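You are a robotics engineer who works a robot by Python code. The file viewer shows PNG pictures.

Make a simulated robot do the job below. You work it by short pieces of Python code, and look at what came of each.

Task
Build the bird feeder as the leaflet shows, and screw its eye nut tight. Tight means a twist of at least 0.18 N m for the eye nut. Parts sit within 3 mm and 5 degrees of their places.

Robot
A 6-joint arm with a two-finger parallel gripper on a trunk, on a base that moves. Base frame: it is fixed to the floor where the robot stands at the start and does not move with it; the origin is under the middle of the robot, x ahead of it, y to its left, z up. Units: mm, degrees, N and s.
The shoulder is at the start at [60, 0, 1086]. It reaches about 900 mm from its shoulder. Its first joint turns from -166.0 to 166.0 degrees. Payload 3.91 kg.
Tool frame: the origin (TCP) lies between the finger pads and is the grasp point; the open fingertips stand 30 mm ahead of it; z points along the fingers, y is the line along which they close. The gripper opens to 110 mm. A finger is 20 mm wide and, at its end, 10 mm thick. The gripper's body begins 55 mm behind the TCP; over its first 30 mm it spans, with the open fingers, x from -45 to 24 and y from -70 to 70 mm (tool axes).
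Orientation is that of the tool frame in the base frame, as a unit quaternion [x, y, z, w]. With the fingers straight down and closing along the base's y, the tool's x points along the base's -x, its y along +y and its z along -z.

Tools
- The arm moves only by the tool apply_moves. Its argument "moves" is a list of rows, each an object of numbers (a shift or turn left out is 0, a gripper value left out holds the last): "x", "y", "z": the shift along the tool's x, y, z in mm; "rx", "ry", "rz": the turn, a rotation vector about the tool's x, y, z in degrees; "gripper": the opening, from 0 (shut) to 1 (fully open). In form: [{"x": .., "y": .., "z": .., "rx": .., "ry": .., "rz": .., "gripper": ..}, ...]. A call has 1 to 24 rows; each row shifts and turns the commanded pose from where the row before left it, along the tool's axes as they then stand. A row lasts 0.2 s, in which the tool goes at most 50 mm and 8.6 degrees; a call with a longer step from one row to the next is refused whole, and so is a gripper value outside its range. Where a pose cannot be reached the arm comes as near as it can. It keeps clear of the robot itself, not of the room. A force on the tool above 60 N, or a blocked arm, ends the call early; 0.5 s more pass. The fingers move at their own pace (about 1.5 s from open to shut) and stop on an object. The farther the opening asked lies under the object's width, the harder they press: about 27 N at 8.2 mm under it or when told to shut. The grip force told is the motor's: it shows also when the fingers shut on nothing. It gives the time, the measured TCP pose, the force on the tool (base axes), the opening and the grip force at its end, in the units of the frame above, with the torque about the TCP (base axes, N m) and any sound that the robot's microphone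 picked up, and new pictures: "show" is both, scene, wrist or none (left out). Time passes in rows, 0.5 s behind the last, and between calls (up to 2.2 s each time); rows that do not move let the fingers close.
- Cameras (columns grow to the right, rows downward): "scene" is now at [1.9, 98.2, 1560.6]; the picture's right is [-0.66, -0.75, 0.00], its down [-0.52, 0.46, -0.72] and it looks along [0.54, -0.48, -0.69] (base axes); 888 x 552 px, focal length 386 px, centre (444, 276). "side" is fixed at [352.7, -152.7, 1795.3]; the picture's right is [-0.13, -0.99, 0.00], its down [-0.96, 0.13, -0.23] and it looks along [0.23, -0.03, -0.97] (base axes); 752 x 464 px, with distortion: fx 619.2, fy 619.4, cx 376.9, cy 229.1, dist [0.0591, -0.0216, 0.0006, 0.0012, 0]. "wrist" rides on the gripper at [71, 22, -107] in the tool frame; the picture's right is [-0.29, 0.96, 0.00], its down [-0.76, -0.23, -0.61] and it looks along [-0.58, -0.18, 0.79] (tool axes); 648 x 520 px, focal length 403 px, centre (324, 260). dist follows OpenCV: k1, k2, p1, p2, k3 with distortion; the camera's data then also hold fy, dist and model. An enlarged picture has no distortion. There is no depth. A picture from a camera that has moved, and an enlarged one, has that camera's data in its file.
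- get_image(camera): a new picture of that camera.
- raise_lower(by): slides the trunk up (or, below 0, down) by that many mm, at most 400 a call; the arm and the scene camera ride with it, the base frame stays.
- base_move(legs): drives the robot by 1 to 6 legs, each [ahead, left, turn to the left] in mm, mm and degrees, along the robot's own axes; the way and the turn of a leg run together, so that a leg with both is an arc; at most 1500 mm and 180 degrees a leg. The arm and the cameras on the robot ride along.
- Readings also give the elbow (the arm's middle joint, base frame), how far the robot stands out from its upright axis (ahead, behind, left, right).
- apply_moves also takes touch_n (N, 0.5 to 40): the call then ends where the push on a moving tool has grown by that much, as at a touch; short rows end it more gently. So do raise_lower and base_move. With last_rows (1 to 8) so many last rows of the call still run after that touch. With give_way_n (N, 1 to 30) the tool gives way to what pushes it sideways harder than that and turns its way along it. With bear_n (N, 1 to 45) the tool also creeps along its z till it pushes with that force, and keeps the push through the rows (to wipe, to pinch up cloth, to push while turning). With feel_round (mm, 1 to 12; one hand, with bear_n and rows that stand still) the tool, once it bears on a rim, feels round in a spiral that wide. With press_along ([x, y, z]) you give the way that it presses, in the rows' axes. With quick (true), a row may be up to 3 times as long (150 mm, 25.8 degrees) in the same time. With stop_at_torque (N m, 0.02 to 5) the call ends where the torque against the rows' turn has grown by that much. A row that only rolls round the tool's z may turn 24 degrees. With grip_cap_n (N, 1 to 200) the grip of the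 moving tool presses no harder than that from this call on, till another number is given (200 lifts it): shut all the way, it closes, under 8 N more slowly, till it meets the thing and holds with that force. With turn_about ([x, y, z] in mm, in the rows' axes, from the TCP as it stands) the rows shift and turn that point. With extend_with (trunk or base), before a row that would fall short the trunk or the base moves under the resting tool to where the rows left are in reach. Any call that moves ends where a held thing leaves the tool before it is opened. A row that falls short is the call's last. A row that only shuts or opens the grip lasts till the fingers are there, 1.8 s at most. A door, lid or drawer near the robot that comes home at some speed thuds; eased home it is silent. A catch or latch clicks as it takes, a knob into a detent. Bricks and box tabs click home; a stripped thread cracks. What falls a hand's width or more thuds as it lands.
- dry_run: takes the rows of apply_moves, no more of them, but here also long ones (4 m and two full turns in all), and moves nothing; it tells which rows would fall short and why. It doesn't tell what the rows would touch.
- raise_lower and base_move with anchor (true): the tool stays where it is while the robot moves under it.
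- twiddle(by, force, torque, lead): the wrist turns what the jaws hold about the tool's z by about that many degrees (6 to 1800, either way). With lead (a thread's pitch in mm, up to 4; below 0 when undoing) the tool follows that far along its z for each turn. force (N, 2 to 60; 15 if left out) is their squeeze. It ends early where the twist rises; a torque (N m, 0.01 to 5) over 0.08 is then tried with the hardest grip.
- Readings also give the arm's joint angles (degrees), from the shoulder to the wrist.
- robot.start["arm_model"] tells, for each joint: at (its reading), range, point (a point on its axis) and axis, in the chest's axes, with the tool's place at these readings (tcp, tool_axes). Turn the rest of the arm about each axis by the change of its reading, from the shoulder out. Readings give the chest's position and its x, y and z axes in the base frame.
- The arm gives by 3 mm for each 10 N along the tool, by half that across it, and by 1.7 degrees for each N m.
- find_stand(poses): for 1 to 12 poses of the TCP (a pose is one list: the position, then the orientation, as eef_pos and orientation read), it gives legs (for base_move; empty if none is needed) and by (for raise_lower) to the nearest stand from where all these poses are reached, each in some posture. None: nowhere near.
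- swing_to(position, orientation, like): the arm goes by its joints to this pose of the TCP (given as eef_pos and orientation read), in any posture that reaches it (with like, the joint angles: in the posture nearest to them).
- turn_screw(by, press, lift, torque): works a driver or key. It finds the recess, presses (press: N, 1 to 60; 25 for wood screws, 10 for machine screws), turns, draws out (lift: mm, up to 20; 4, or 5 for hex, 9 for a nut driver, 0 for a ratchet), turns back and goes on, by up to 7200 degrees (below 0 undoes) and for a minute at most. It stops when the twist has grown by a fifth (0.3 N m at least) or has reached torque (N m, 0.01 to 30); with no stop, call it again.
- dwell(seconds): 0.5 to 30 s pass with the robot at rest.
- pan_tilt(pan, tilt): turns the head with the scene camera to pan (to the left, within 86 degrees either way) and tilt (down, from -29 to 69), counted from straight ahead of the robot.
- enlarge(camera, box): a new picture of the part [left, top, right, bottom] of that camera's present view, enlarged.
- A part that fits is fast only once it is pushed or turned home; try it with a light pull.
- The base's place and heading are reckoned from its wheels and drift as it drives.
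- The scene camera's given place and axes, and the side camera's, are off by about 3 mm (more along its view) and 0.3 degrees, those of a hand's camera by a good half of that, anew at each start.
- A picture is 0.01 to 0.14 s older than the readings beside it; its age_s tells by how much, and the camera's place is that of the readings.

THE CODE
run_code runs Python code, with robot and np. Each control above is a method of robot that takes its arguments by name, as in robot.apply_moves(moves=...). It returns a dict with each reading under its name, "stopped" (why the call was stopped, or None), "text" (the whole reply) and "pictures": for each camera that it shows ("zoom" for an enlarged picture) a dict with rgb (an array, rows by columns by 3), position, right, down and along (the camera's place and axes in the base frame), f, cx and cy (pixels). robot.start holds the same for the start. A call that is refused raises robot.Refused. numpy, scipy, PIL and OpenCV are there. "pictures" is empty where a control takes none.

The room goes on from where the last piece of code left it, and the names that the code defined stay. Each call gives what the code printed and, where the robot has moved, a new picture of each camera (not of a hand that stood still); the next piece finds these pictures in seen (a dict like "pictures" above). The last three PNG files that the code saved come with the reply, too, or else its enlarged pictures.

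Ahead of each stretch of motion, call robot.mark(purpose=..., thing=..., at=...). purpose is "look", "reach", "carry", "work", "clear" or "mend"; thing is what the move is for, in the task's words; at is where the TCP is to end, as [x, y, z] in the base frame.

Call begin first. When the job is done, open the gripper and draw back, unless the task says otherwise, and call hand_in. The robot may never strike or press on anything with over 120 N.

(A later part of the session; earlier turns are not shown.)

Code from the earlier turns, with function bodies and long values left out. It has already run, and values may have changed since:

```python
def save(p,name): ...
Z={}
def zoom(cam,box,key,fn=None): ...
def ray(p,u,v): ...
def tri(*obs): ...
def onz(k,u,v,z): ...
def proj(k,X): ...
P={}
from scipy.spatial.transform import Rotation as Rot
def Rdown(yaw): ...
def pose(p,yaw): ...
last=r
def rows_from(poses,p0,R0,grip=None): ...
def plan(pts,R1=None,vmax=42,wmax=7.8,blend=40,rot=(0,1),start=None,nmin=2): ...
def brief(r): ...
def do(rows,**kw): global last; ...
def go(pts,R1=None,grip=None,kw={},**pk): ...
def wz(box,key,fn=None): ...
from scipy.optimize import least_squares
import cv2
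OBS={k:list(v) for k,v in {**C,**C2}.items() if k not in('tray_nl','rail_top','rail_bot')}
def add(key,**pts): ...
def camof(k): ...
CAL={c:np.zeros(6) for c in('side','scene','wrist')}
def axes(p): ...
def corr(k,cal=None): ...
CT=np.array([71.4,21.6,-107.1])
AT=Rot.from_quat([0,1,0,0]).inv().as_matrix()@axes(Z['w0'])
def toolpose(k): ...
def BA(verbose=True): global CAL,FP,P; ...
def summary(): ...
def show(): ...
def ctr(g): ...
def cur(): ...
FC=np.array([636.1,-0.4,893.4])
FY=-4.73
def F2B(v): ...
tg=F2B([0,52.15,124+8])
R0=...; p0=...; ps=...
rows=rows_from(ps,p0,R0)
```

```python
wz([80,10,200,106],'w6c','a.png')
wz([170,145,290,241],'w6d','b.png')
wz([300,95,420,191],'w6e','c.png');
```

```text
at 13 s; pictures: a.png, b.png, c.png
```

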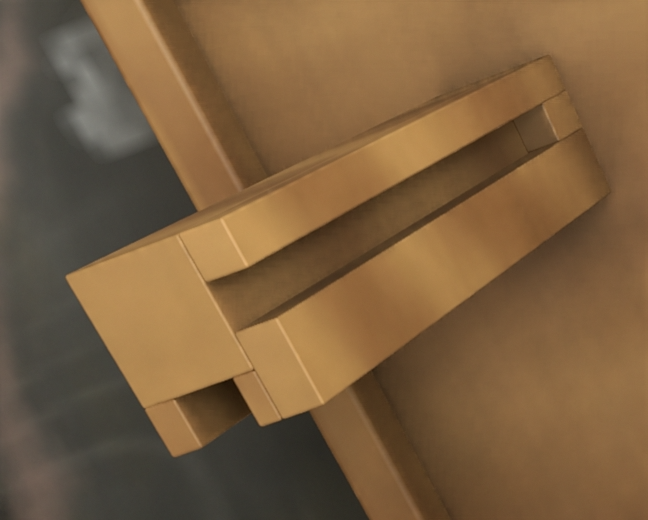

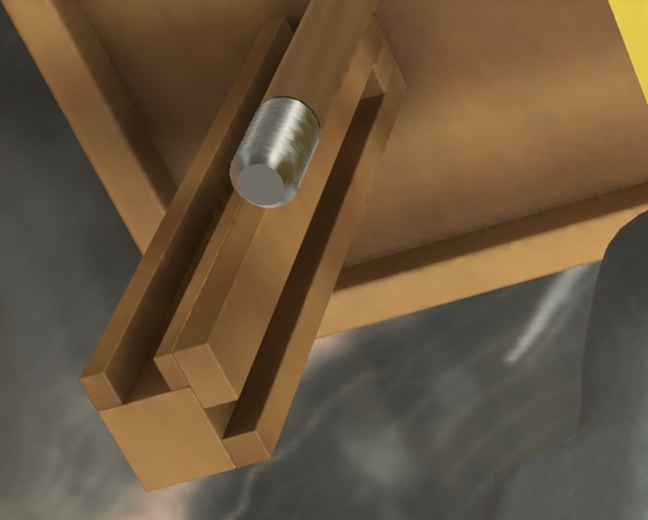

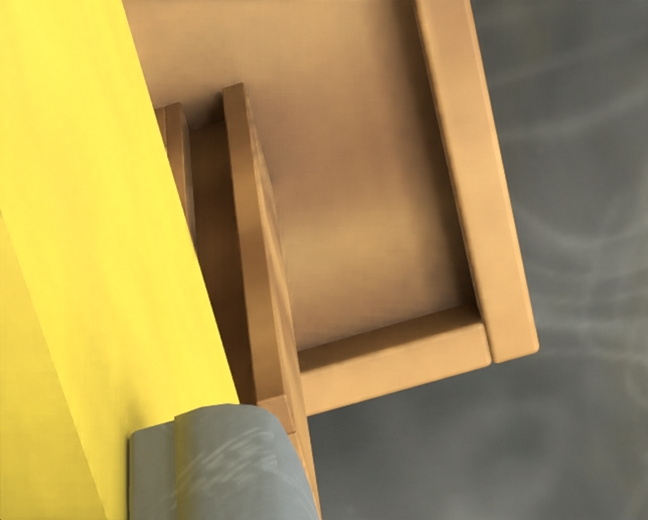

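```python
DM=dict(o=59.13,c=46.2,e=41.2,y1=48.65,y2=55.65,g1=49.65,g2=54.65,H=114.6,rod=60.2,st=100.)
def mp(s,D=None): return np.array(eval(s,{},D or DM),float)
def camF(k,d):
    # camera in feeder frame, with a further correction d
    p=corr(k);Ri=Rot.from_euler('z',-FY,degrees=True).as_matrix();A=Ri@np.array([p['right'],p['down'],p['along']]).T
    return Ri@(p['position']-FC)+d[:3],Rot.from_rotvec(np.radians(d[3:])).as_matrix()@A
def pj(k,cam,X):
    q=(np.array(X)-cam[0])@cam[1];p=Z[k];return np.array([p['cx']+p['f']*q[0]/q[2],p['cy']+p['f']*q[1]/q[2]])
V6w=[('w6a',{'-e,e,0':(160,191),'-e,c,0':(207,175),'-e,y1,0':(233,167),'-c,c,0':(191,115),'-c,y1,0':(216,108),'-c,y2,0':(286,82),'-e,y2,0':(302,141),'-e,o,0':(337,129),'-c,o,0':(321,70),'-g1,e,0':(127,92),'-g1,c,0':(177,74),'-g2,e,0':(107,33)}),
('w6c',{'-o,-o,0':(66,276),'-o,-c,0':(178,235),'-o,-e,0':(221,219),'-g2,-e,0':(247,267),'-g1,-e,0':(275,319),'-g1,-c,0':(234,334),'-e,-e,0':(324,404),'-e,-c,0':(282,419),'-e,-y1,0':(261,426),'-e,-y2,0':(201,447),'-e,-o,0':(173,458),'-c,-o,0':(145,409),'-c,-c,0':(254,371),'-o,-e,-H':(549,55),'-e,-e,-H':(610,190),'-g2,-e,-st':(541,103),'-g1,-e,-st':(558,140)}),
('w6d',{'e,-o,0':(80,379),'e,-y2,0':(103,372),'o,-o,0':(146,491),'o,-e,0':(272,458),'e,-e,0':(209,343),'e,-y1,0':(154,358),'c,-c,0':(190,386),'g2,-e,0':(256,430),'0,0,rod':(261,185)}),
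('w6e',{'e,o,0':(285,395),'e,y2,0':(257,402),'e,o,-H':(243,83)})]
V6c=[('c6',{'-o,o,0':(301,487),'-e,o,0':(303,438),'-e,e,0':(362,435),'-o,e,0':(361,483),'-o,-o,0':(692,468),'-e,-o,0':(690,420),'-e,-e,0':(632,423),'-o,-e,0':(633,471),'o,-o,0':(677,179),'o,-e,0':(623,181),'e,-o,0':(679,219),'e,-e,0':(624,221),'o,e,0':(373,191),'0,0,rod':(485,197.5)})]
Vs=[('s_fl',{'o,o,0':(156,94),'o,e,0':(275,87),'e,e,0':(275,201),'e,o,0':(155,206),'0,0,rod':(466,329)}),('s_fr',{'o,-o,0':(382,55),'o,-e,0':(263,61),'e,-e,0':(265,175),'e,-o,0':(384,168)}),('s_nl',{'-o,o,0':(150,216),'-e,o,0':(151,97),'-e,e,0':(272,92),'-o,e,0':(272,211),'-o,o,-H':(333,367)}),('s_nr',{'-o,-o,0':(398,207),'-e,-o,0':(395,87),'-e,-e,0':(274,94),'-o,-e,0':(276,213),'-o,-o,-H':(491,360)})]
def vres(V,d,D=None):
    cam=camF(V[0][0],d)
    return np.concatenate([pj(k,cam,mp(s,D))-uv for k,o in V for s,uv in o.items()]+[d/[1.2,1.2,1.2,.15,.15,.15]])
ks=list(DM)
s=least_squares(lambda x:np.concatenate([vres(V,x[6*i:6*i+6],dict(zip(ks,x[18:]))) for i,V in enumerate([V6w,V6c,Vs])]),np.r_[np.zeros(18),[DM[k] for k in ks]])
DM=dict(zip(ks,s.x[18:]));print({k:round(v,2) for k,v in DM.items()},s.x[:18].reshape(3,6),np.sqrt((s.fun**2).mean()),np.abs(s.fun).max())
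def fitpanel(views,pobs,dims,zb,verbose=True):
    # panel frame = tool-like axes, origin mid bottom edge. pobs: (view idx,key,(sx,sy,top),(u,v)) or with a pair of corners for a line
    w,t,h=dims;n=len(views)
    def corner(c): return np.array([c[0]*w/2,c[1]*t/2,-c[2]*h])
    def tool(x):
        k=views[0][0][0];o,A=camF(k,x[:6]);c=CAL['wrist']
        A0=A@Rot.from_rotvec(np.radians(c[3:])).as_matrix().T;R=A0@AT.T
        return o-A0@c[:3]-R@CT,Rot.from_matrix(R)
    def res(x):
        out=[vres(V,x[6*i:6*i+6]) for i,V in enumerate(views)];q=x[6*n:];tp,tR=tool(x)
        pp=tp+tR.apply(q[:3]);pR=tR*Rot.from_rotvec(np.radians(q[3:]));cams=[camF(V[0][0],x[6*i:6*i+6]) for i,V in enumerate(views)]
        for i,k,c,uv in pobs:
            if len(c)==2:
                a,b=[pj(k,cams[i],pp+pR.apply(corner(cc))) for cc in c];d=(b-a)/np.linalg.norm(b-a);e=np.array(uv)-a;out.append([d[0]*e[1]-d[1]*e[0]])
            else: out.append(pj(k,cams[i],pp+pR.apply(corner(c)))-uv)
        out.append((q-[0,0,zb,0,0,0])/[3,1.5,2,.7,1.5,.4]);return np.concatenate(out)
    s=least_squares(res,np.r_[np.zeros(6*n),0,0,zb,0,0,0],loss='soft_l1',f_scale=2);x=s.x;q=x[6*n:];tp,tR=tool(x)
    pp=tp+tR.apply(q[:3]);pR=tR*Rot.from_rotvec(np.radians(q[3:]))
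    if verbose:
        print('rms',np.sqrt((s.fun**2).mean()).round(2),'max',np.abs(s.fun).max().round(2),'camcorr',x[:6*n],'\nin hand',q)
        print('tool',tp,(tR*Rdown(0).inv()).as_euler('zyx',degrees=True),'\npanel bottom mid',pp,'yaw,ry,rx',(pR*Rdown(0).inv()).as_euler('zyx',degrees=True),'ends',pp+pR.apply([w/2,0,0]),pp+pR.apply([-w/2,0,0]))
    return dict(tp=tp,tR=tR,pp=pp,pR=pR,q=q,fun=s.fun)
BL=((1,1,0),(-1,1,0))
po=[(0,'w6a',(1,-1,0),(223,170)),(0,'w6a',(1,1,0),(286,150)),(0,'w6a',(1,1,1),(191,487)),(0,'w6b',(1,-1,1),(259,180)),(0,'w6a',BL,(394,520)),(0,'w6e',BL,(122,0)),(0,'w6e',BL,(238,404)),(0,'w6b',((1,-1,1),(-1,-1,1)),(317,340)),
(1,'c6',(1,1,1),(267,177)),(1,'c6',(1,-1,1),(289,175)),(1,'c6',(1,1,0),(315,423)),(1,'c6',(1,-1,0),(335,422))]
YD=(91.2,6,112.7)
f=fitpanel([V6w,V6c],po,YD,124);print(f['fun'][-26:])
```

```text
{'o': np.float64(59.16), 'c': np.float64(46.23), 'e': np.float64(41.25), 'y1': np.float64(48.73), 'y2': np.float64(55.76), 'g1': np.float64(49.81), 'g2': np.float64(54.71), 'H': np.float64(114.74), 'rod': np.float64(60.38), 'st': np.float64(102.99)} [[ 1.08  1.06 -0.03 -0.01 -0.03 -0.06]
 [ 0.43  0.42 -0.14  0.01  0.02 -0.04]
 [ 0.49  0.22  0.57 -0.03  0.04  0.02]] 0.6161111356072643 1.7695618020156871
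rms 0.65 max 1.78 camcorr [ 1.07  0.99 -0.    0.01 -0.03 -0.05  0.34  1.33  0.68 -0.08  0.05 -0.03] 
in hand [  0.05  -0.45 124.01   0.1    0.14   0.11]
tool [  2.92  51.37 131.76] [-0.16 -0.36  0.23] 
panel bottom mid [ 3.65 51.41  7.76] yaw,ry,rx [-0.27 -0.22  0.13] ends [-41.95  51.63   7.58] [49.25 51.2   7.93]
[ 1.42  0.69  0.05 -0.65 -0.69  0.21 -0.24 -0.26 -0.5  -0.75  0.3   1.64 -1.24 -1.21 -1.02  0.01  0.58  0.84  0.4   1.08  0.02 -0.3   0.    0.15
  0.09  0.27]
at 13 s; pictures: none, as the robot has not moved
```

```python
def correct(f,goal,gyaw,n=3,rotgain=1,**kw):
    dR=Rot.from_rotvec((Rdown(gyaw)*f['pR'].inv()).as_rotvec()*rotgain)
    R1=dR*f['tR'];p1=np.array(goal,float)+dR.apply(f['tp']-f['pp'])
    ps,p0,R0=plan([p1],R1,start=(f['tp'],f['tR']),nmin=n,vmax=8)
    print('shift',p1-p0,'turn',dR.as_rotvec(degrees=True))
    return do(rows_from(ps,p0,R0),**kw)
def track(k0,k1,uv,r=22,s=70):
    a=cv2.copyMakeBorder(Z[k0]['rgb'],200,200,200,200,cv2.BORDER_REPLICATE);b=cv2.copyMakeBorder(Z[k1]['rgb'],200,200,200,200,cv2.BORDER_REPLICATE)
    u,v=int(round(uv[0]))+200,int(round(uv[1]))+200
    m=cv2.matchTemplate(b[v-r-s:v+r+s+1,u-r-s:u+r+s+1],a[v-r:v+r+1,u-r:u+r+1],cv2.TM_CCOEFF_NORMED)
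    j,i=np.unravel_index(m.argmax(),m.shape);return (uv[0]+i-s,uv[1]+j-s),float(m.max())
YG=(DM['y1']+DM['y2'])/2;GG=(DM['g1']+DM['g2'])/2
correct(f,[0,YG,2.8],0)
wz([250,0,370,96],'w7a','a.png');wz([80,10,200,106],'w7c');wz([170,145,290,241],'w7d');wz([300,95,420,191],'w7e','b.png');wz([170,0,430,280],'w7b')
zoom('scene',[360,235,440,315],'c7','c.png')
def retrack(views,po,a,b):
    nv=[]
    for V in views:
        N=[]
        for k,o in V:
            k1=k.replace(a,b);t={s:track(k,k1,uv) for s,uv in o.items() if 22<uv[1]<498}
            N.append((k1,{s:uv for s,(uv,c) in t.items() if c>.9 and 15<uv[1]<505}))
        for it in range(2):
            d=least_squares(lambda d:vres(N,d),np.zeros(6),loss='soft_l1').x;cam=camF(N[0][0],d)
            N=[(k,{s:uv for s,uv in o.items() if np.linalg.norm(pj(k,cam,mp(s))-uv)<(8,3.5)[it]}) for k,o in N]
        print([(k,len(o)) for k,o in N]);nv.append(N)
    npo=[]
    for i,k,c,uv in po:
        k1=k.replace(a,b)
        if len(c)==2: npo.append((i,k1,c,uv));continue
        t,cc=track(k,k1,uv,r=8,s=6 if k[0]=='w' else 30);print(k1,c,uv,t,round(cc,2))
        npo.append((i,k1,c,t))
    return nv,npo
v7,po7=retrack([V6w,V6c],po,'6','7');f=fitpanel(v7,po7,YD,124)
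```

```text
shift [-3.17  1.1  -4.95] turn [-0.13  0.22  0.27]
t 14.1 pos [637.3, 53.4, 1020.3] yaw,ry,rx [-4.7   0.11  0.12] F [0.0, 0.2, 0.1] T [0.0, 0.02, 0.0] gap 4.7 gf 27.1 stopped None
[('w7a', 3), ('w7c', 13), ('w7d', 6), ('w7e', 1)]
[('c7', 13)]
w7a (1, -1, 0) (223, 170) (np.int64(229), np.int64(168)) 0.82
w7a (1, 1, 0) (286, 150) (np.int64(286), np.int64(151)) 0.88
w7a (1, 1, 1) (191, 487) (np.int64(191), np.int64(487)) 1.0
w7b (1, -1, 1) (259, 180) (np.int64(259), np.int64(180)) 0.99
c7 (1, 1, 1) (267, 177) (np.int64(259), np.int64(199)) 0.9
c7 (1, -1, 1) (289, 175) (np.int64(281), np.int64(197)) 0.99
c7 (1, 1, 0) (315, 423) (np.int64(306), np.int64(436)) 0.7
c7 (1, -1, 0) (335, 422) (np.int64(325), np.int64(428)) 0.62
rms 1.87 max 14.94 camcorr [ 1.8   0.15  0.5   0.16  0.09 -0.16  0.57  1.22  1.72 -0.09  0.11 -0.01] 
in hand [  0.02  -0.32 123.14  -0.     0.02   0.37]
tool [ -0.46  53.75 126.68] [-0.2   0.19  0.23] 
panel bottom mid [-0.89 53.92  3.54] yaw,ry,rx [-0.57  0.21  0.23] ends [-46.49  54.38   3.71] [44.7  53.47  3.37]
at 14 s; pictures: scene, wrist, side, a.png, b.png, c.png
```

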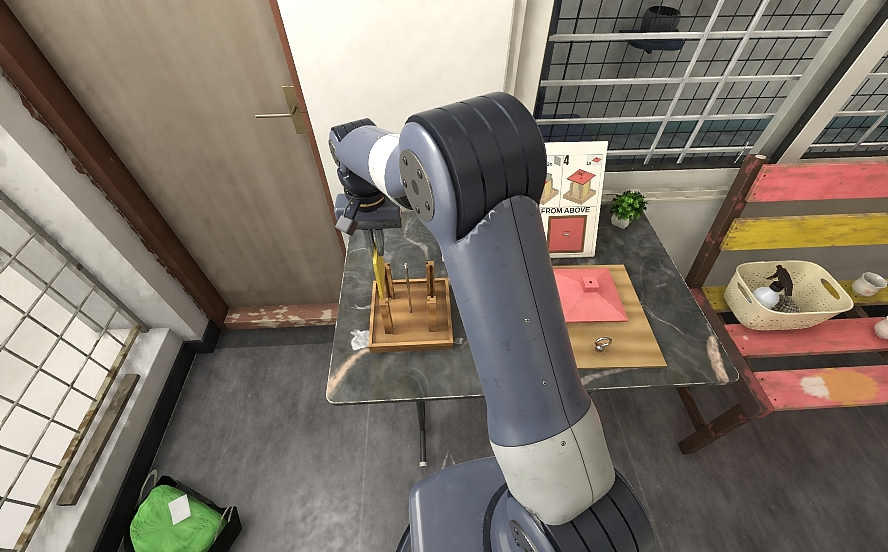

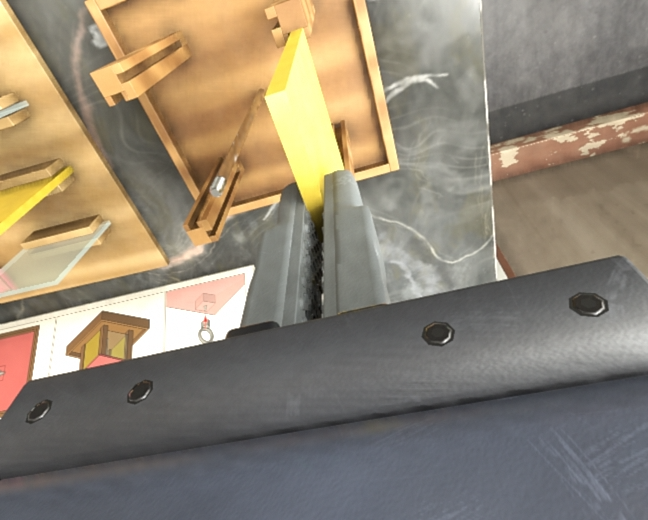

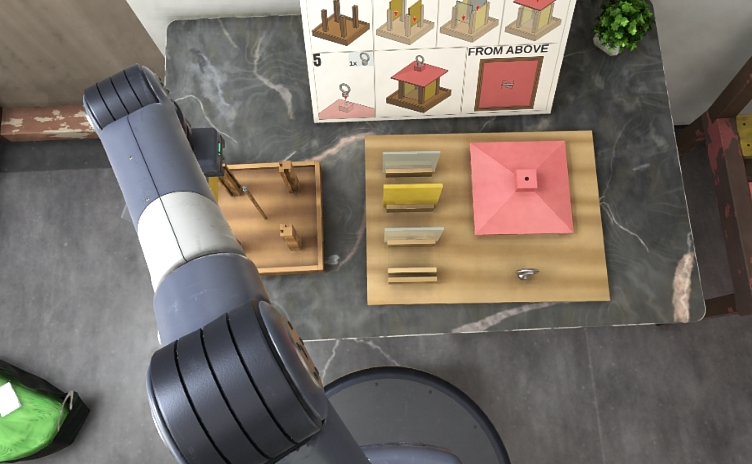

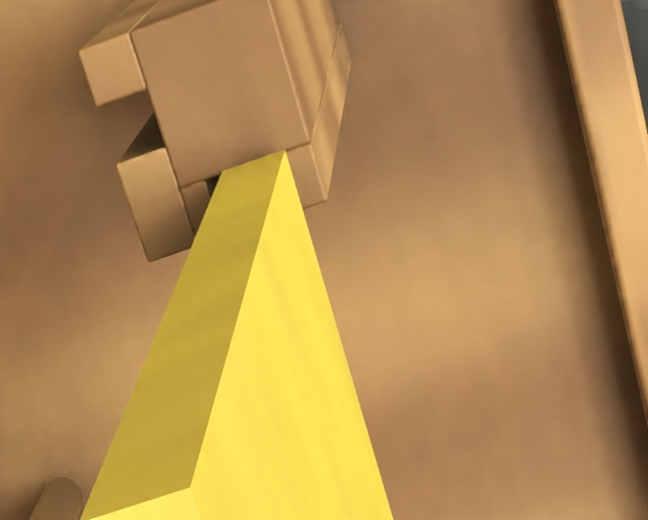

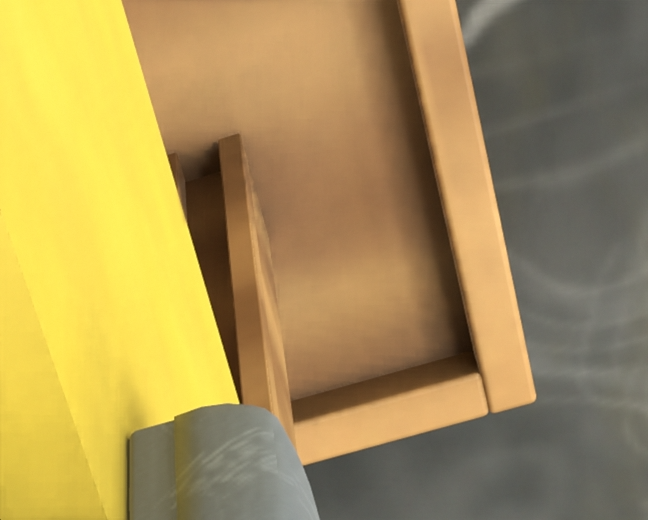

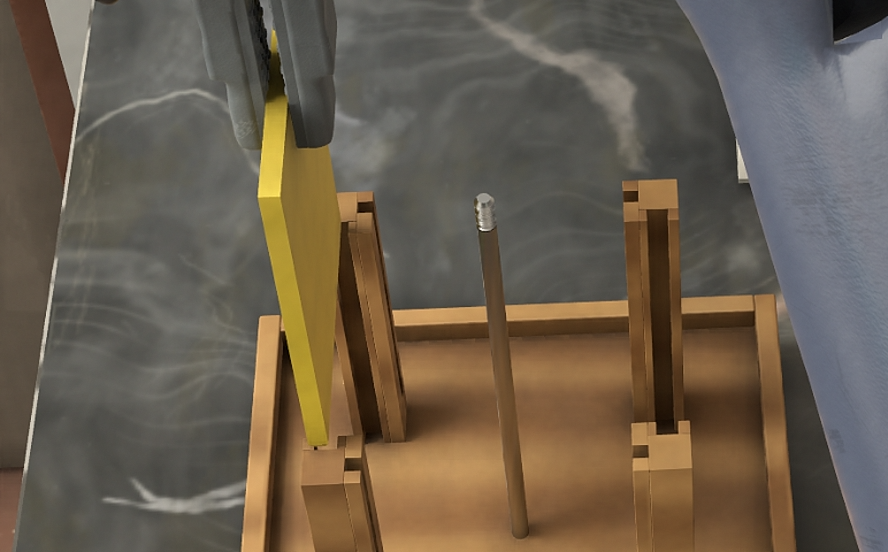

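```python
v7[0][0]=('w7a',{'-e,e,0':(148,262),'-g1,e,0':(116,164),'-g1,c,0':(165,146),'-g2,e,0':(96,107),'-o,e,0':(78,51),'-o,c,0':(128,32),'-c,c,0':(179,187),'-c,o,0':(311,142),'-e,o,0':(327,200)})
def same(po,a,b): return [(i,k.replace(a,b),c,uv) for i,k,c,uv in po if k[0]=='w']
po7=same(po,'6','7')+[(1,'c7',(1,1,1),(258,198)),(1,'c7',(1,-1,1),(280,197)),(1,'c7',(1,1,0),(307,446)),(1,'c7',(1,-1,0),(327,445))]
f=fitpanel(v7,po7,YD,124);print(last['text'])
```

```text
rms 0.69 max 1.77 camcorr [ 1.61  0.38  0.5   0.11  0.07 -0.13  0.43  0.87  0.18 -0.03  0.03 -0.04] 
in hand [  0.07  -0.45 124.06   0.1    0.15   0.12]
tool [ -0.61  53.94 126.71] [-0.16  0.17  0.19] 
panel bottom mid [-1.04 53.89  2.66] yaw,ry,rx [-0.29  0.32  0.09] ends [-46.64  54.12   2.91] [44.56 53.67  2.41]
time: 14.1
eef_pos: [637.3, 53.4, 1020.3]
orientation: [0.041, 0.999, 0.001, -0.001]
wrist_force: [0.0, 0.2, 0.1]
wrist_torque: [0.0, 0.02, 0.0]
finger_gap: 4.7
grasp_force: 27.1
joint angles: [-21.8, 43.8, 0.0, 66.3, 0.2, 70.1, 26.5]
elbow: [356.0, -61.1, 1366.2]
joints allow a turn about the tool's z of: [140.0, -190.0]
trunk travel left (down, up): [-526.0, 64.0]
robot x, y, heading: [84.1, -149.4, 0.0]
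stands out: [609.0, 296.0, 296.0, 296.0]
chest position: [82.4, -147.6, 1086.3]
chest axes: [[1.0, 0.002, -0.001], [-0.002, 1.0, -0.001], [0.001, 0.001, 1.0]]
head pan, tilt: [-7.9, 50.1]
at 14 s; pictures: none, as the robot has not moved
```

```python
r=robot.get_image(camera='wrist');print(r.keys(),r['text']);print(toolpose(r['pictures']['wrist'])[0],toolpose('w7a')[0],toolpose('w7c')[0])
wz([250,0,370,96],'wt')
print(track('w7a','wt',(116,164)),track('w7a','wt',(128,32)))
```

```text
dict_keys(['stopped', 'text', 'taken', 'pictures']) taken
[ 638.49   53.09 1019.75] [ 638.49   53.09 1019.75] [ 638.49   53.09 1019.75]
((np.int64(116), np.int64(164)), 0.9992119073867798) ((np.int64(128), np.int64(32)), 0.998582661151886)
at 14 s; pictures: 084_zoom.png
```

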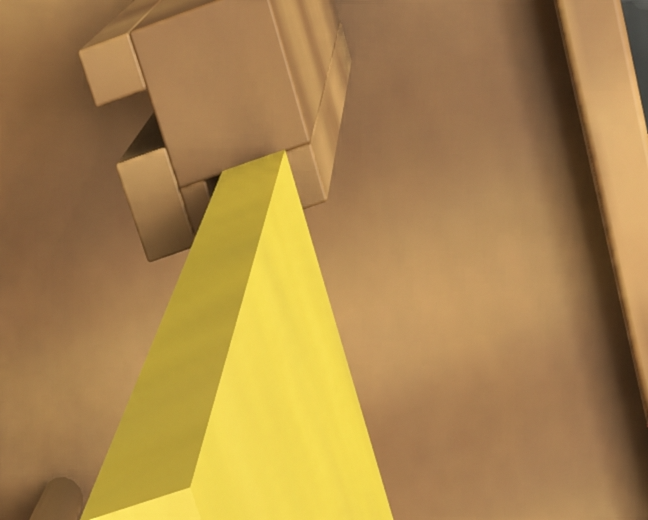

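```python
def nudge(f,dp,dyaw=0,n=2,**kw):
    R1=Rot.from_euler('z',dyaw,degrees=True)*f['tR']
    ps,p0,R0=plan([f['tp']+dp],R1,start=(f['tp'],f['tR']),nmin=n,vmax=8)
    return do(rows_from(ps,p0,R0),**kw)
nudge(f,np.array([0,YG,1.4])-f['pp'],0.25)
wz([250,0,370,96],'w8a','a.png');wz([80,10,200,106],'w8c');wz([170,145,290,241],'w8d');wz([300,95,420,191],'w8e');wz([170,0,430,280],'w8b')
zoom('scene',[360,235,440,315],'c8','c.png')
v8,_=retrack(v7,[],'7','8');f=fitpanel(v8[:1],same(po7,'7','8'),YD,124)
```

```text
t 14.8 pos [640.1, 50.8, 1018.8] yaw,ry,rx [-4.24  0.23  0.01] F [0.4, -0.7, 0.2] T [-0.02, 0.04, 0.01] gap 4.7 gf 27.6 stopped None
[('w8a', 5), ('w8c', 13), ('w8d', 6), ('w8e', 1)]
[('c8', 13)]
rms 0.69 max 2.06 camcorr [ 1.62  0.82 -0.54  0.08 -0.07 -0.2 ] 
in hand [  0.24  -0.32 122.48   0.18   0.07   0.1 ]
tool [  0.94  51.6  125.82] [0.32 0.23 0.14] 
panel bottom mid [ 0.21 51.58  3.34] yaw,ry,rx [ 0.22  0.3  -0.04] ends [-45.39  51.41   3.58] [45.81 51.75  3.11]
at 15 s; pictures: scene, wrist, side, a.png, c.png
```

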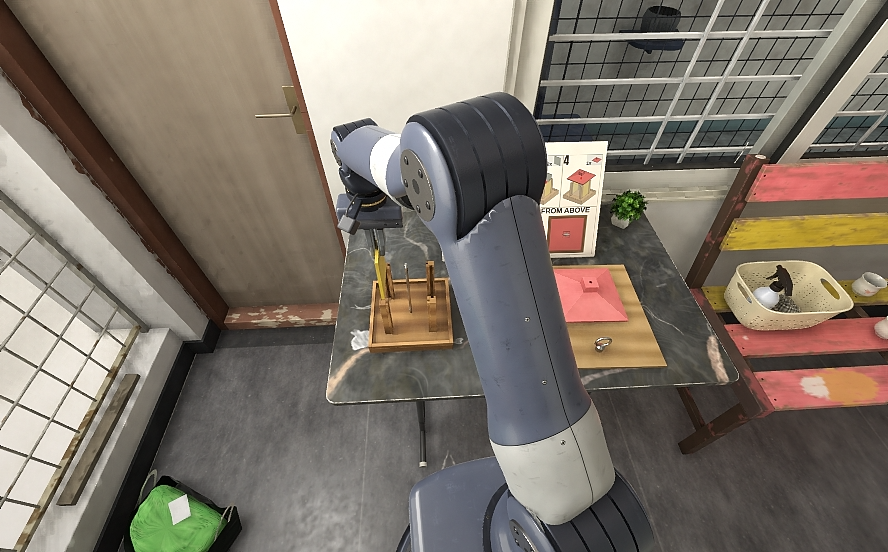

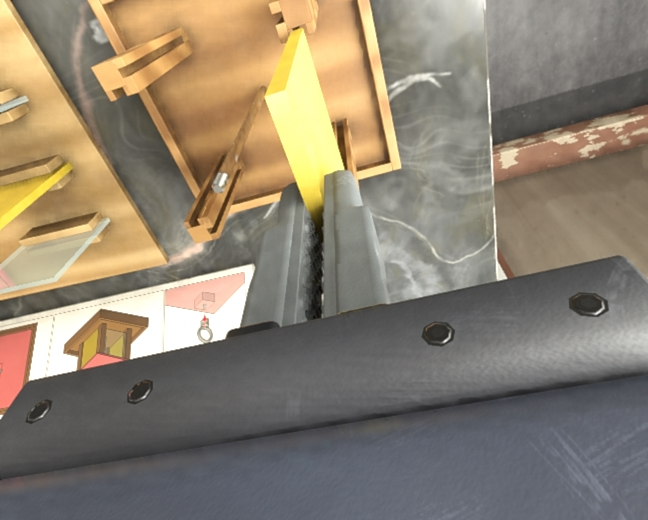

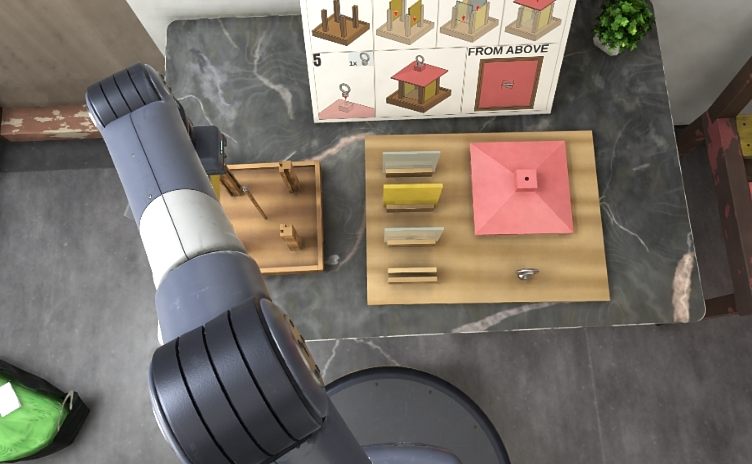

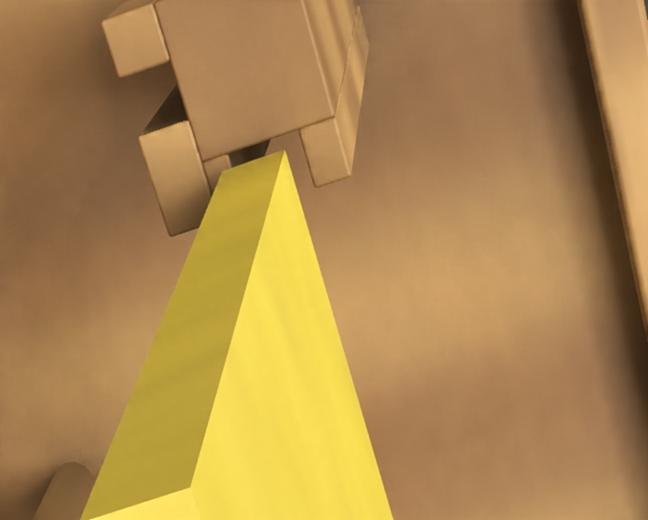

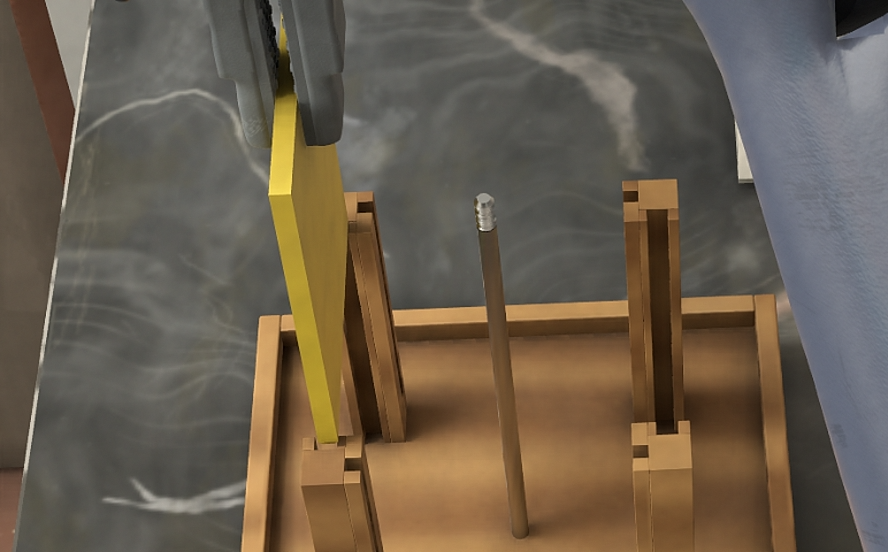

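```python
po8=same(po7,'7','8')+[(1,'c8',(1,1,1),(269,195)),(1,'c8',(1,-1,1),(291,194)),(1,'c8',(1,1,0),(318,444)),(1,'c8',(1,-1,0),(337,443))]
f=fitpanel(v8,po8,YD,124)
def relrows(R,steps):
    rows=[]
    for s in steps:
        d=R.inv().apply(s[:3]);w=R.inv().apply(s[3:6]) if len(s)>3 else [0,0,0]
        rows.append(dict(x=float(d[0]),y=float(d[1]),z=float(d[2]),rx=float(w[0]),ry=float(w[1]),rz=float(w[2])))
    return rows
e=(np.array([0,YG,0])-f['pp'])*.65;print(e)
r=do(relrows(f['tR'],[[e[0],e[1],-.2,0,0,-.1]]+[[0,0,-.7]]*3+[[0,0,-1.5]]*4),touch_n=2.5)
wz([250,0,370,96],'w9a','a.png');wz([80,10,200,106],'w9c');wz([170,145,290,241],'w9d');wz([300,95,420,191],'w9e');wz([170,0,430,280],'w9b')
zoom('scene',[360,235,440,315],'c9','c.png');
```

```text
rms 0.65 max 2.06 camcorr [ 1.62  0.78 -0.52  0.08 -0.06 -0.2   0.29  0.89 -0.1  -0.03  0.01 -0.04] 
in hand [  0.06  -0.47 124.18   0.1    0.16   0.11]
tool [  0.94  51.58 125.83] [0.32 0.23 0.15] 
panel bottom mid [ 0.38 51.44  1.65] yaw,ry,rx [0.2  0.39 0.05] ends [-45.21  51.27   1.97] [45.98 51.6   1.34]
[-0.25  0.53 -1.07]
t 16.9 pos [638.6, 53.0, 1010.6] yaw,ry,rx [-4.24  0.   -0.11] F [0.3, -0.6, 1.0] T [0.02, -0.06, 0.01] gap 4.7 gf 26.9 stopped None
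at 17 s; pictures: scene, wrist, side, a.png, c.png
```

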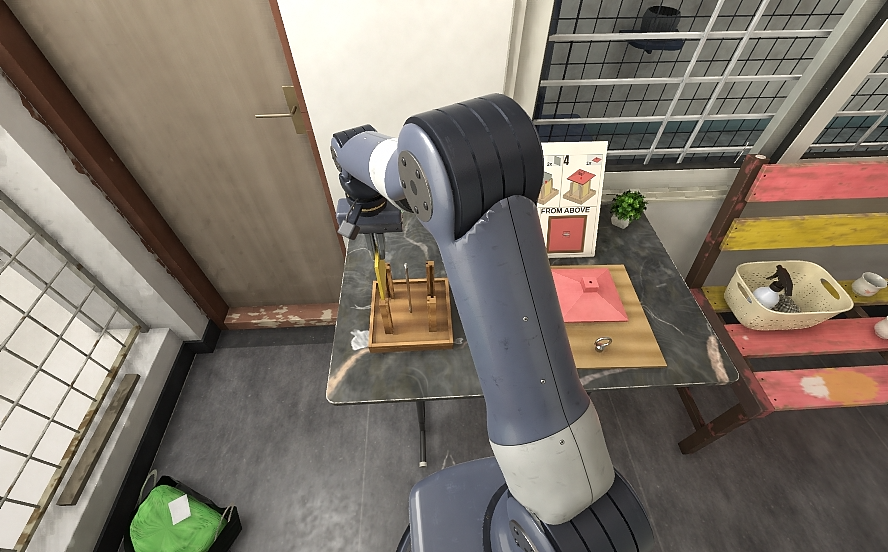

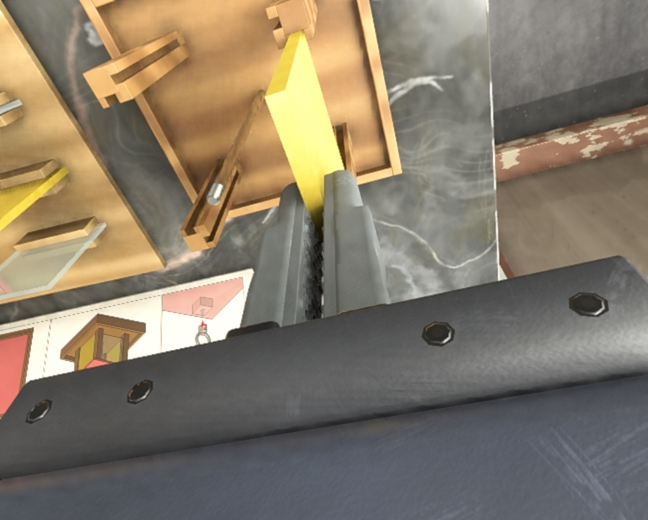

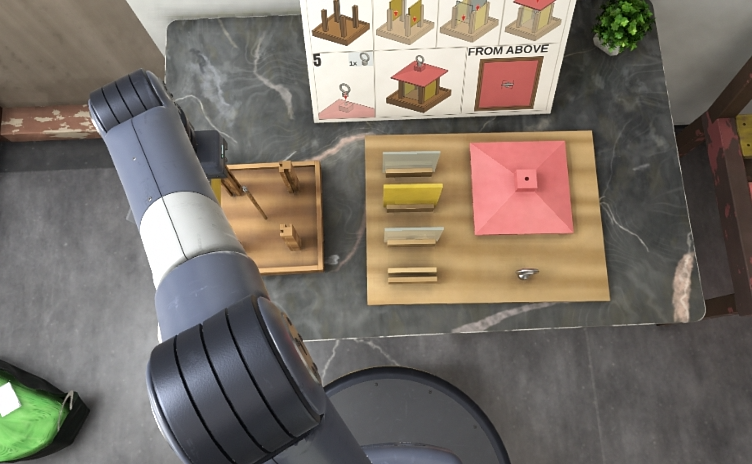

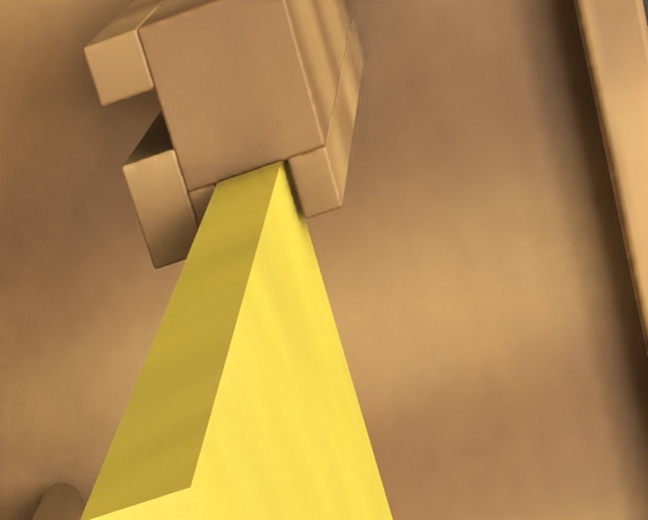

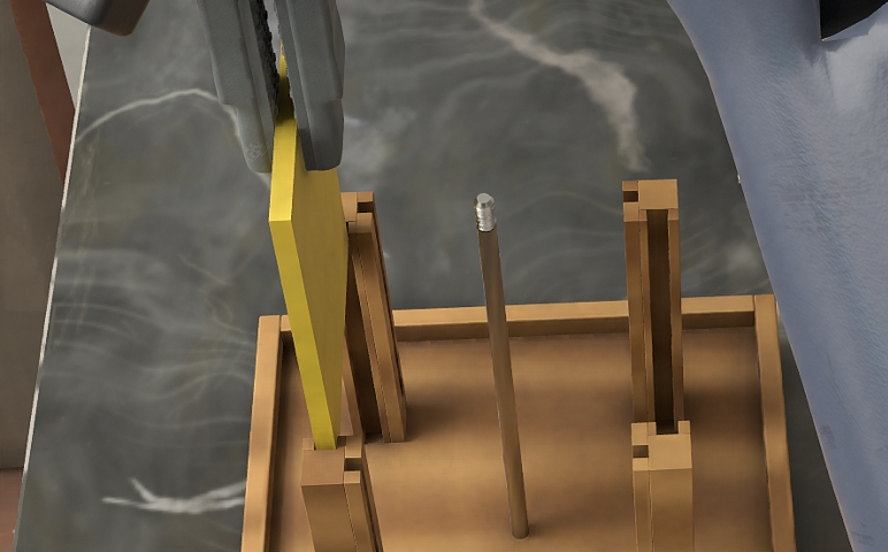

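```python
v9,_=retrack(v8,[],'8','9')
def fittool(V):
    d=least_squares(lambda d:vres(V,d),np.zeros(6),loss='soft_l1').x
    o,A=camF(V[0][0],d);c=CAL['wrist'];A0=A@Rot.from_rotvec(np.radians(c[3:])).as_matrix().T;R=A0@AT.T
    p=o-A0@c[:3]-R@CT;R=Rot.from_matrix(R);print('tool',p,(R*Rdown(0).inv()).as_euler('zyx',degrees=True),d);return p,R
tp,tR=fittool(v9[0])
rem=tp[2]-124.1+DM['H'];print(rem)
robot.mark(purpose='carry',thing='yellow panel',at=F2B([0,52.15,9.4]).tolist())
r=do(relrows(tR,[[0,0,-(rem-3)/11]]*11+[[0,0,-1.2]]*5),touch_n=5);print(r['text'])
zoom('scene',[350,235,450,335],'c10','c.png');
```

```text
[('w9a', 4), ('w9c', 12), ('w9d', 5), ('w9e', 1)]
[('c9', 13)]
tool [ -0.5   52.76 116.92] [0.3  0.   0.05] [ 0.8   0.54 -0.36  0.14  0.03 -0.23]
107.55602639842493
t 22.5 pos [638.7, 52.5, 904.6] yaw,ry,rx [-4.24  0.   -0.11] F [-0.2, 0.3, -0.3] T [-0.01, -0.05, 0.02] gap 4.7 gf 27.1 stopped stopped in row 15: the force on the tool changed by as much as was asked; the commanded pose now lies on the row's line, as far along as the tool got
time: 22.5
eef_pos: [638.7, 52.5, 904.6]
orientation: [0.037, 0.999, -0.001, 0.0]
wrist_force: [-0.2, 0.3, -0.3]
wrist_torque: [-0.01, -0.05, 0.02]
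finger_gap: 4.7
grasp_force: 27.1
joint angles: [-21.8, 53.6, 0.0, 71.0, 0.0, 55.3, 26.1]
elbow: [398.6, -45.0, 1325.0]
joints allow a turn about the tool's z of: [140.0, -190.0]
trunk travel left (down, up): [-526.0, 64.0]
robot x, y, heading: [84.1, -149.4, 0.0]
stands out: [612.0, 296.0, 296.0, 296.0]
chest position: [82.4, -147.6, 1086.3]
chest axes: [[1.0, 0.002, -0.001], [-0.002, 1.0, -0.001], [0.001, 0.001, 1.0]]
head pan, tilt: [-7.9, 50.1]
stopped in row 15: the force on the tool changed by as much as was asked; the commanded pose now lies on the row's line, as far along as the tool got
at 22 s; pictures: scene, wrist, side, c.png
```

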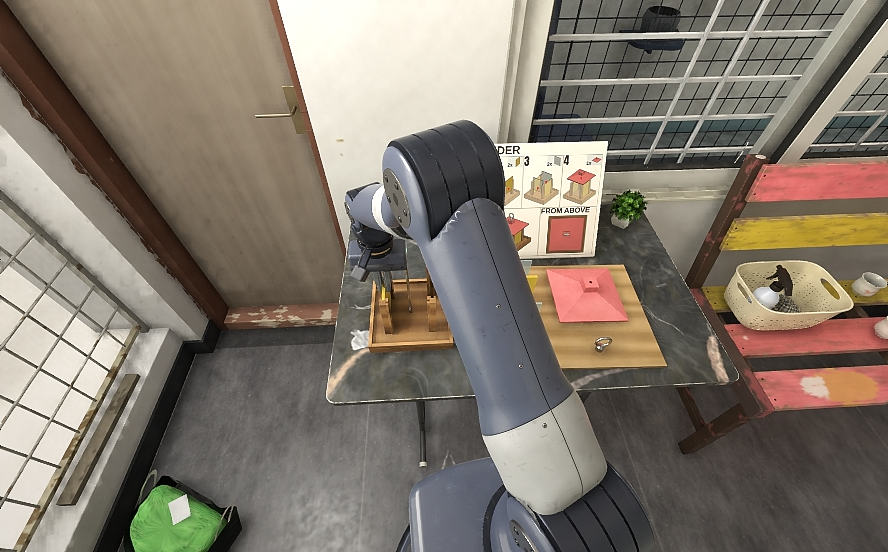

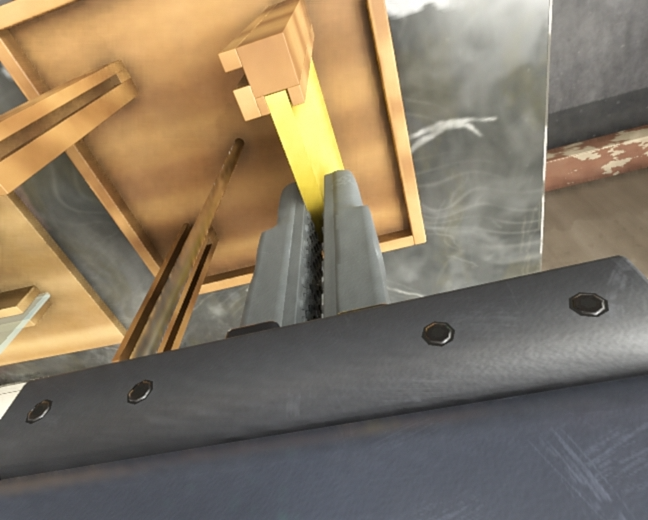

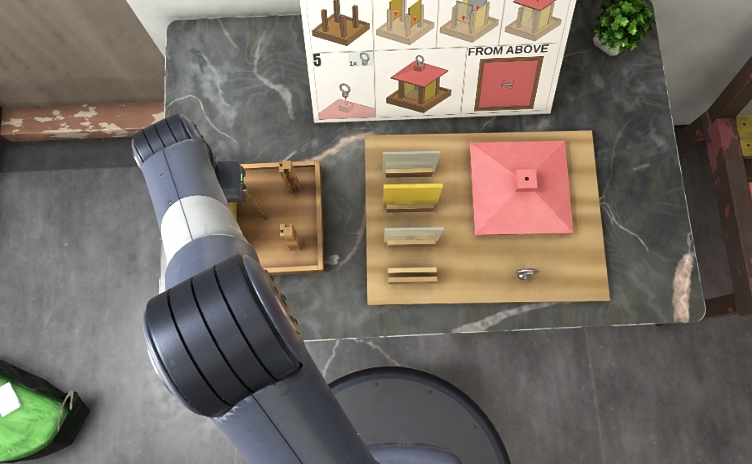

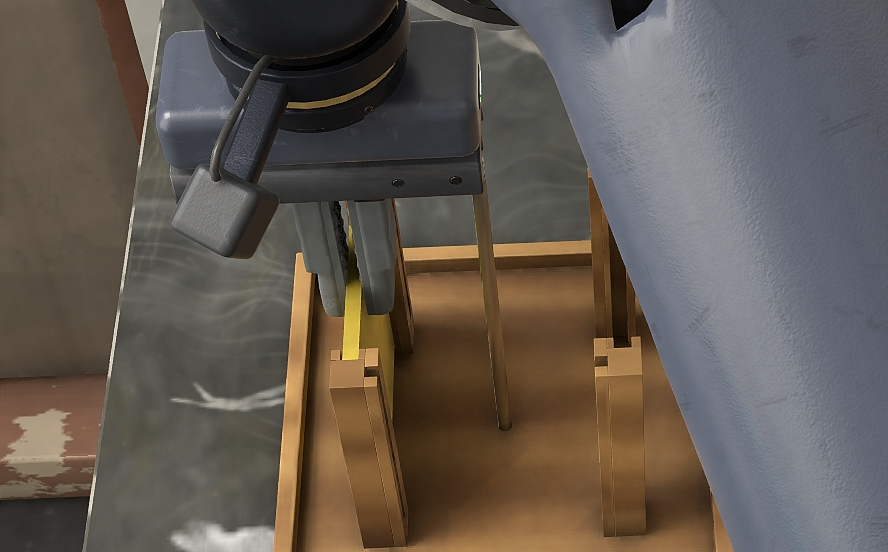

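```python
p0,R0=cur()
robot.mark(purpose='clear',thing='yellow panel',at=(p0+[0,0,100]).tolist())
do([{'gripper':0.25}])
tg=ctr('Y2')+[-.5,0,12.8]
robot.mark(purpose='reach',thing='second yellow panel',at=tg.tolist())
p0,R0=cur()
ps,p0,R0=plan([[p0[0],p0[1],1022],[tg[0],tg[1],1000],tg],Rdown(83.3),rot=(.16,.82),blend=45,vmax=40,start=(p0,R0))
rows=rows_from(ps,p0,R0);print(len(rows));print(np.array([p for p,_ in ps]))
r=do(rows);show();print(tg)
wz([240,0,440,160],'w11a','a.png')
for k in ['Y2_FR','Y2_NR','Y2_bNR']: print(k,proj(corr('w11a'),P[k]))
zoom('scene',[362,255,462,355],'c11','c.png');zoom('side',[195,150,335,285],'s11','b.png');
```

```text
t 23.2 pos [639.5, 51.9, 905.1] yaw,ry,rx [-4.24  0.12 -0.11] F [0.0, -0.5, 0.7] T [-0.02, 0.01, -0.03] gap 27.8 gf 0.0 stopped None
20
[[ 639.27   51.76  912.82]
 [ 639.27   51.76  931.74]
 [ 639.27   51.76  959.56]
 [ 639.24   50.99  987.34]
 [ 638.75   38.67 1011.49]
 [ 637.72   12.41 1018.83]
 [ 636.62  -15.33 1017.05]
 [ 635.53  -43.05 1015.01]
 [ 634.44  -70.78 1012.96]
 [ 633.35  -98.5  1010.92]
 [ 632.26 -126.22 1008.87]
 [ 631.17 -153.95 1006.83]
 [ 630.08 -181.67 1004.78]
 [ 628.99 -209.36 1002.37]
 [ 628.01 -234.1   990.67]
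 [ 627.56 -245.64  965.95]
 [ 627.52 -246.49  938.17]
 [ 627.52 -246.49  914.06]
 [ 627.52 -246.49  899.22]
 [ 627.52 -246.49  893.66]]
t 27.6 pos [625.9, -249.1, 893.0] yaw,ry,rx [82.94  0.   -0.  ] F [0.0, 0.4, -0.9] T [-0.01, -0.01, 0.02] gap 27.8 gf 0.2 stopped None
cam-pose [ 625.56 -248.27  893.36] [82.9   0.02 -0.03]
[ 627.52 -246.49  893.66]
Y2_FR [ 58.45 330.54]
Y2_NR [120.28 309.7 ]
Y2_bNR [191.26 107.99]
at 28 s; pictures: scene, wrist, side, a.png, c.png, b.png
```

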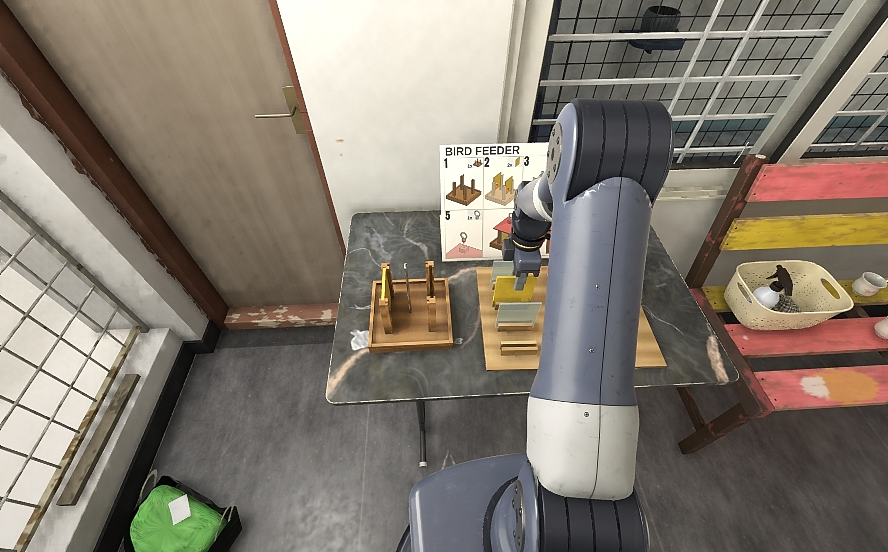

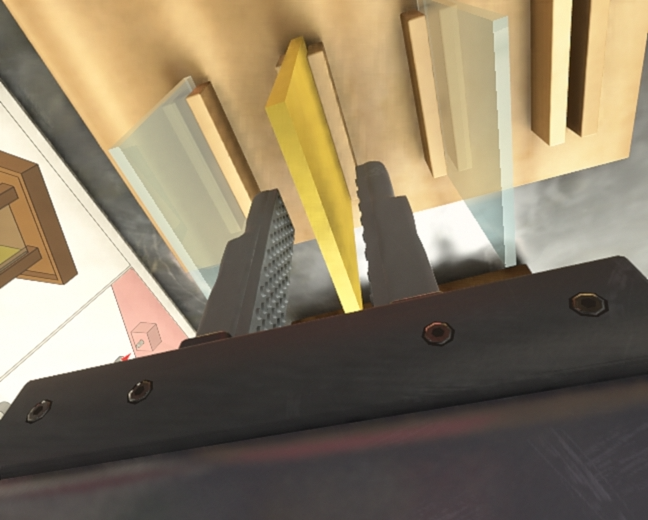

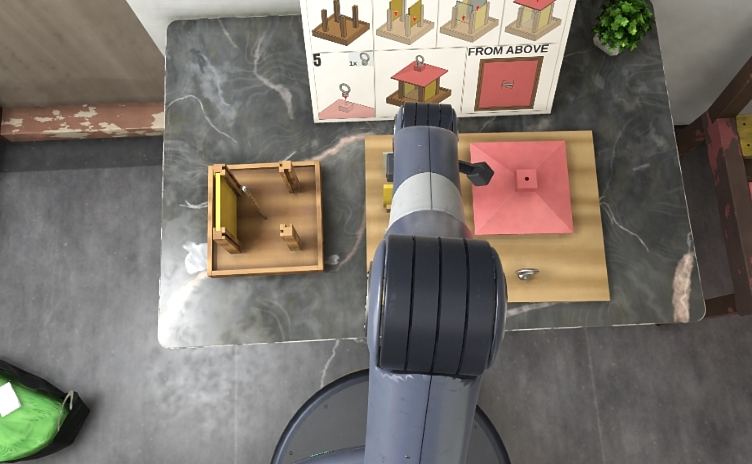

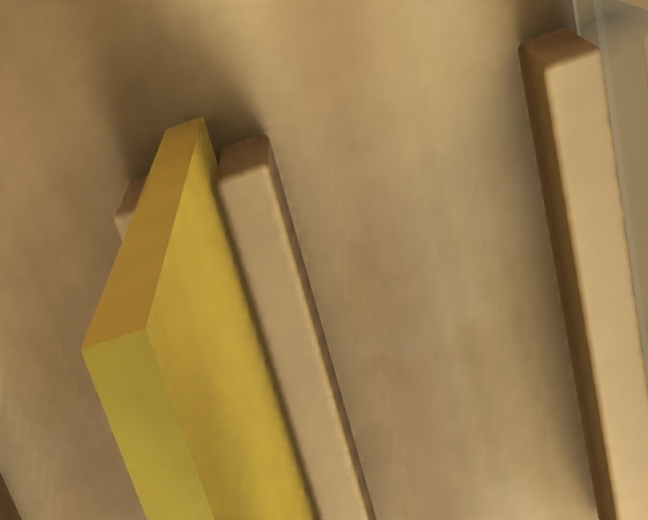

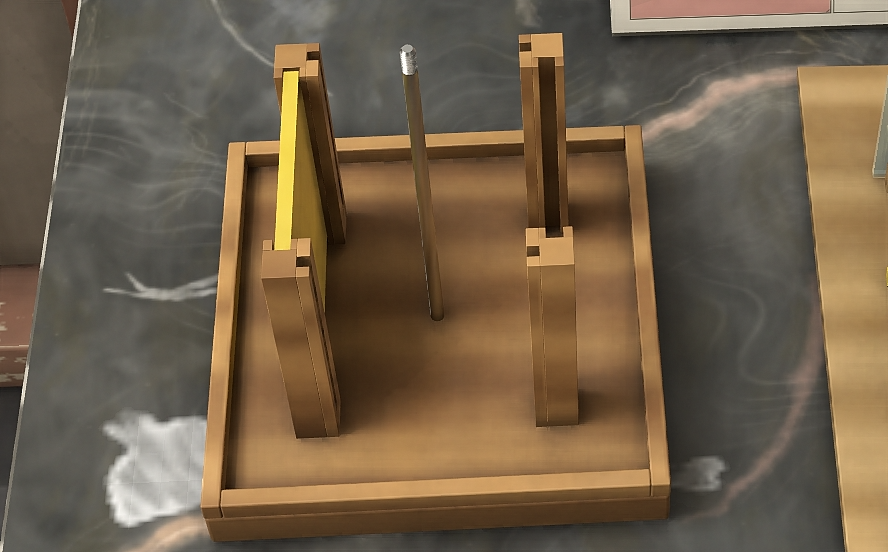

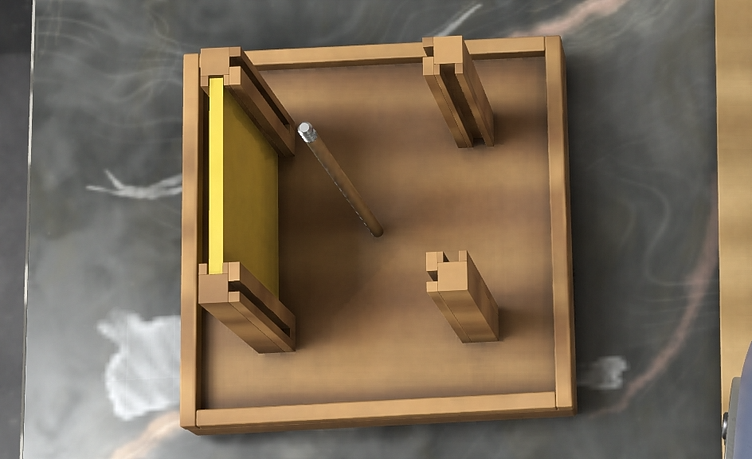

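```python
def camT():
    c=CAL['wrist'];return CT+AT@c[:3],AT@Rot.from_rotvec(np.radians(c[3:])).as_matrix()
def inhand(obs,dims,zb,Rprior=None,sig=[5,5,1,1,.3,.3]):
    w,t,h=dims;cam=camT();corner=lambda c:np.array([c[0]*w/2,c[1]*t/2,-c[2]*h]);pr=np.r_[0,0,zb,np.zeros(3) if Rprior is None else Rprior.as_rotvec(degrees=True)]
    def res(q):
        R=Rot.from_rotvec(np.radians(q[3:]));return np.concatenate([pj(k,cam,q[:3]+R.apply(corner(c)))-uv for k,c,uv in obs]+[(q-pr)/sig])
    s=least_squares(res,pr);q=s.x;top=q[:3]+Rot.from_rotvec(np.radians(q[3:])).apply([0,0,-h]);print('q',q,'top',top,'res',np.abs(s.fun).max().round(2));return q,top
p0,R0=cur()
inhand([('w5a',(1,-1,1),(81,312)),('w5a',(1,1,1),(148,292)),('w5a',(1,1,0),(205,89)),('w5a',(1,-1,0),(167,101))],YD,124)
q,top=inhand([('w11a',(1,-1,1),(82,349)),('w11a',(1,1,1),(146,329)),('w11a',(1,1,0),(204,116)),('w11a',(1,-1,0),(165,129))],YD,124.8,R0.inv()*Rdown(83.3))
r=do([dict(x=float(top[0]*.4),y=float((top[1]+.3)*.35),rz=-.12),dict(x=float(top[0]*.4),y=float((top[1]+.3)*.35),rz=-.12,gripper=0.15),{'gripper':0}]);show()
wz([240,0,440,160],'w12a','a.png');
```

```text
q [  0.19  -0.32 123.77   0.11   0.15   0.12] top [-0.11 -0.11 11.07] res 0.62
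q [ -3.41  -1.53 124.77   0.21  -0.08  -0.34] top [-3.25 -1.12 12.07] res 1.34
t 28.7 pos [627.3, -245.2, 893.7] yaw,ry,rx [83.51  0.01 -0.16] F [0.3, 0.5, -0.4] T [0.01, 0.0, 0.02] gap 5.0 gf 26.6 stopped None
cam-pose [ 627.6  -245.1   893.41] [83.47  0.09 -0.12]
at 29 s; pictures: scene, wrist, side, a.png
```

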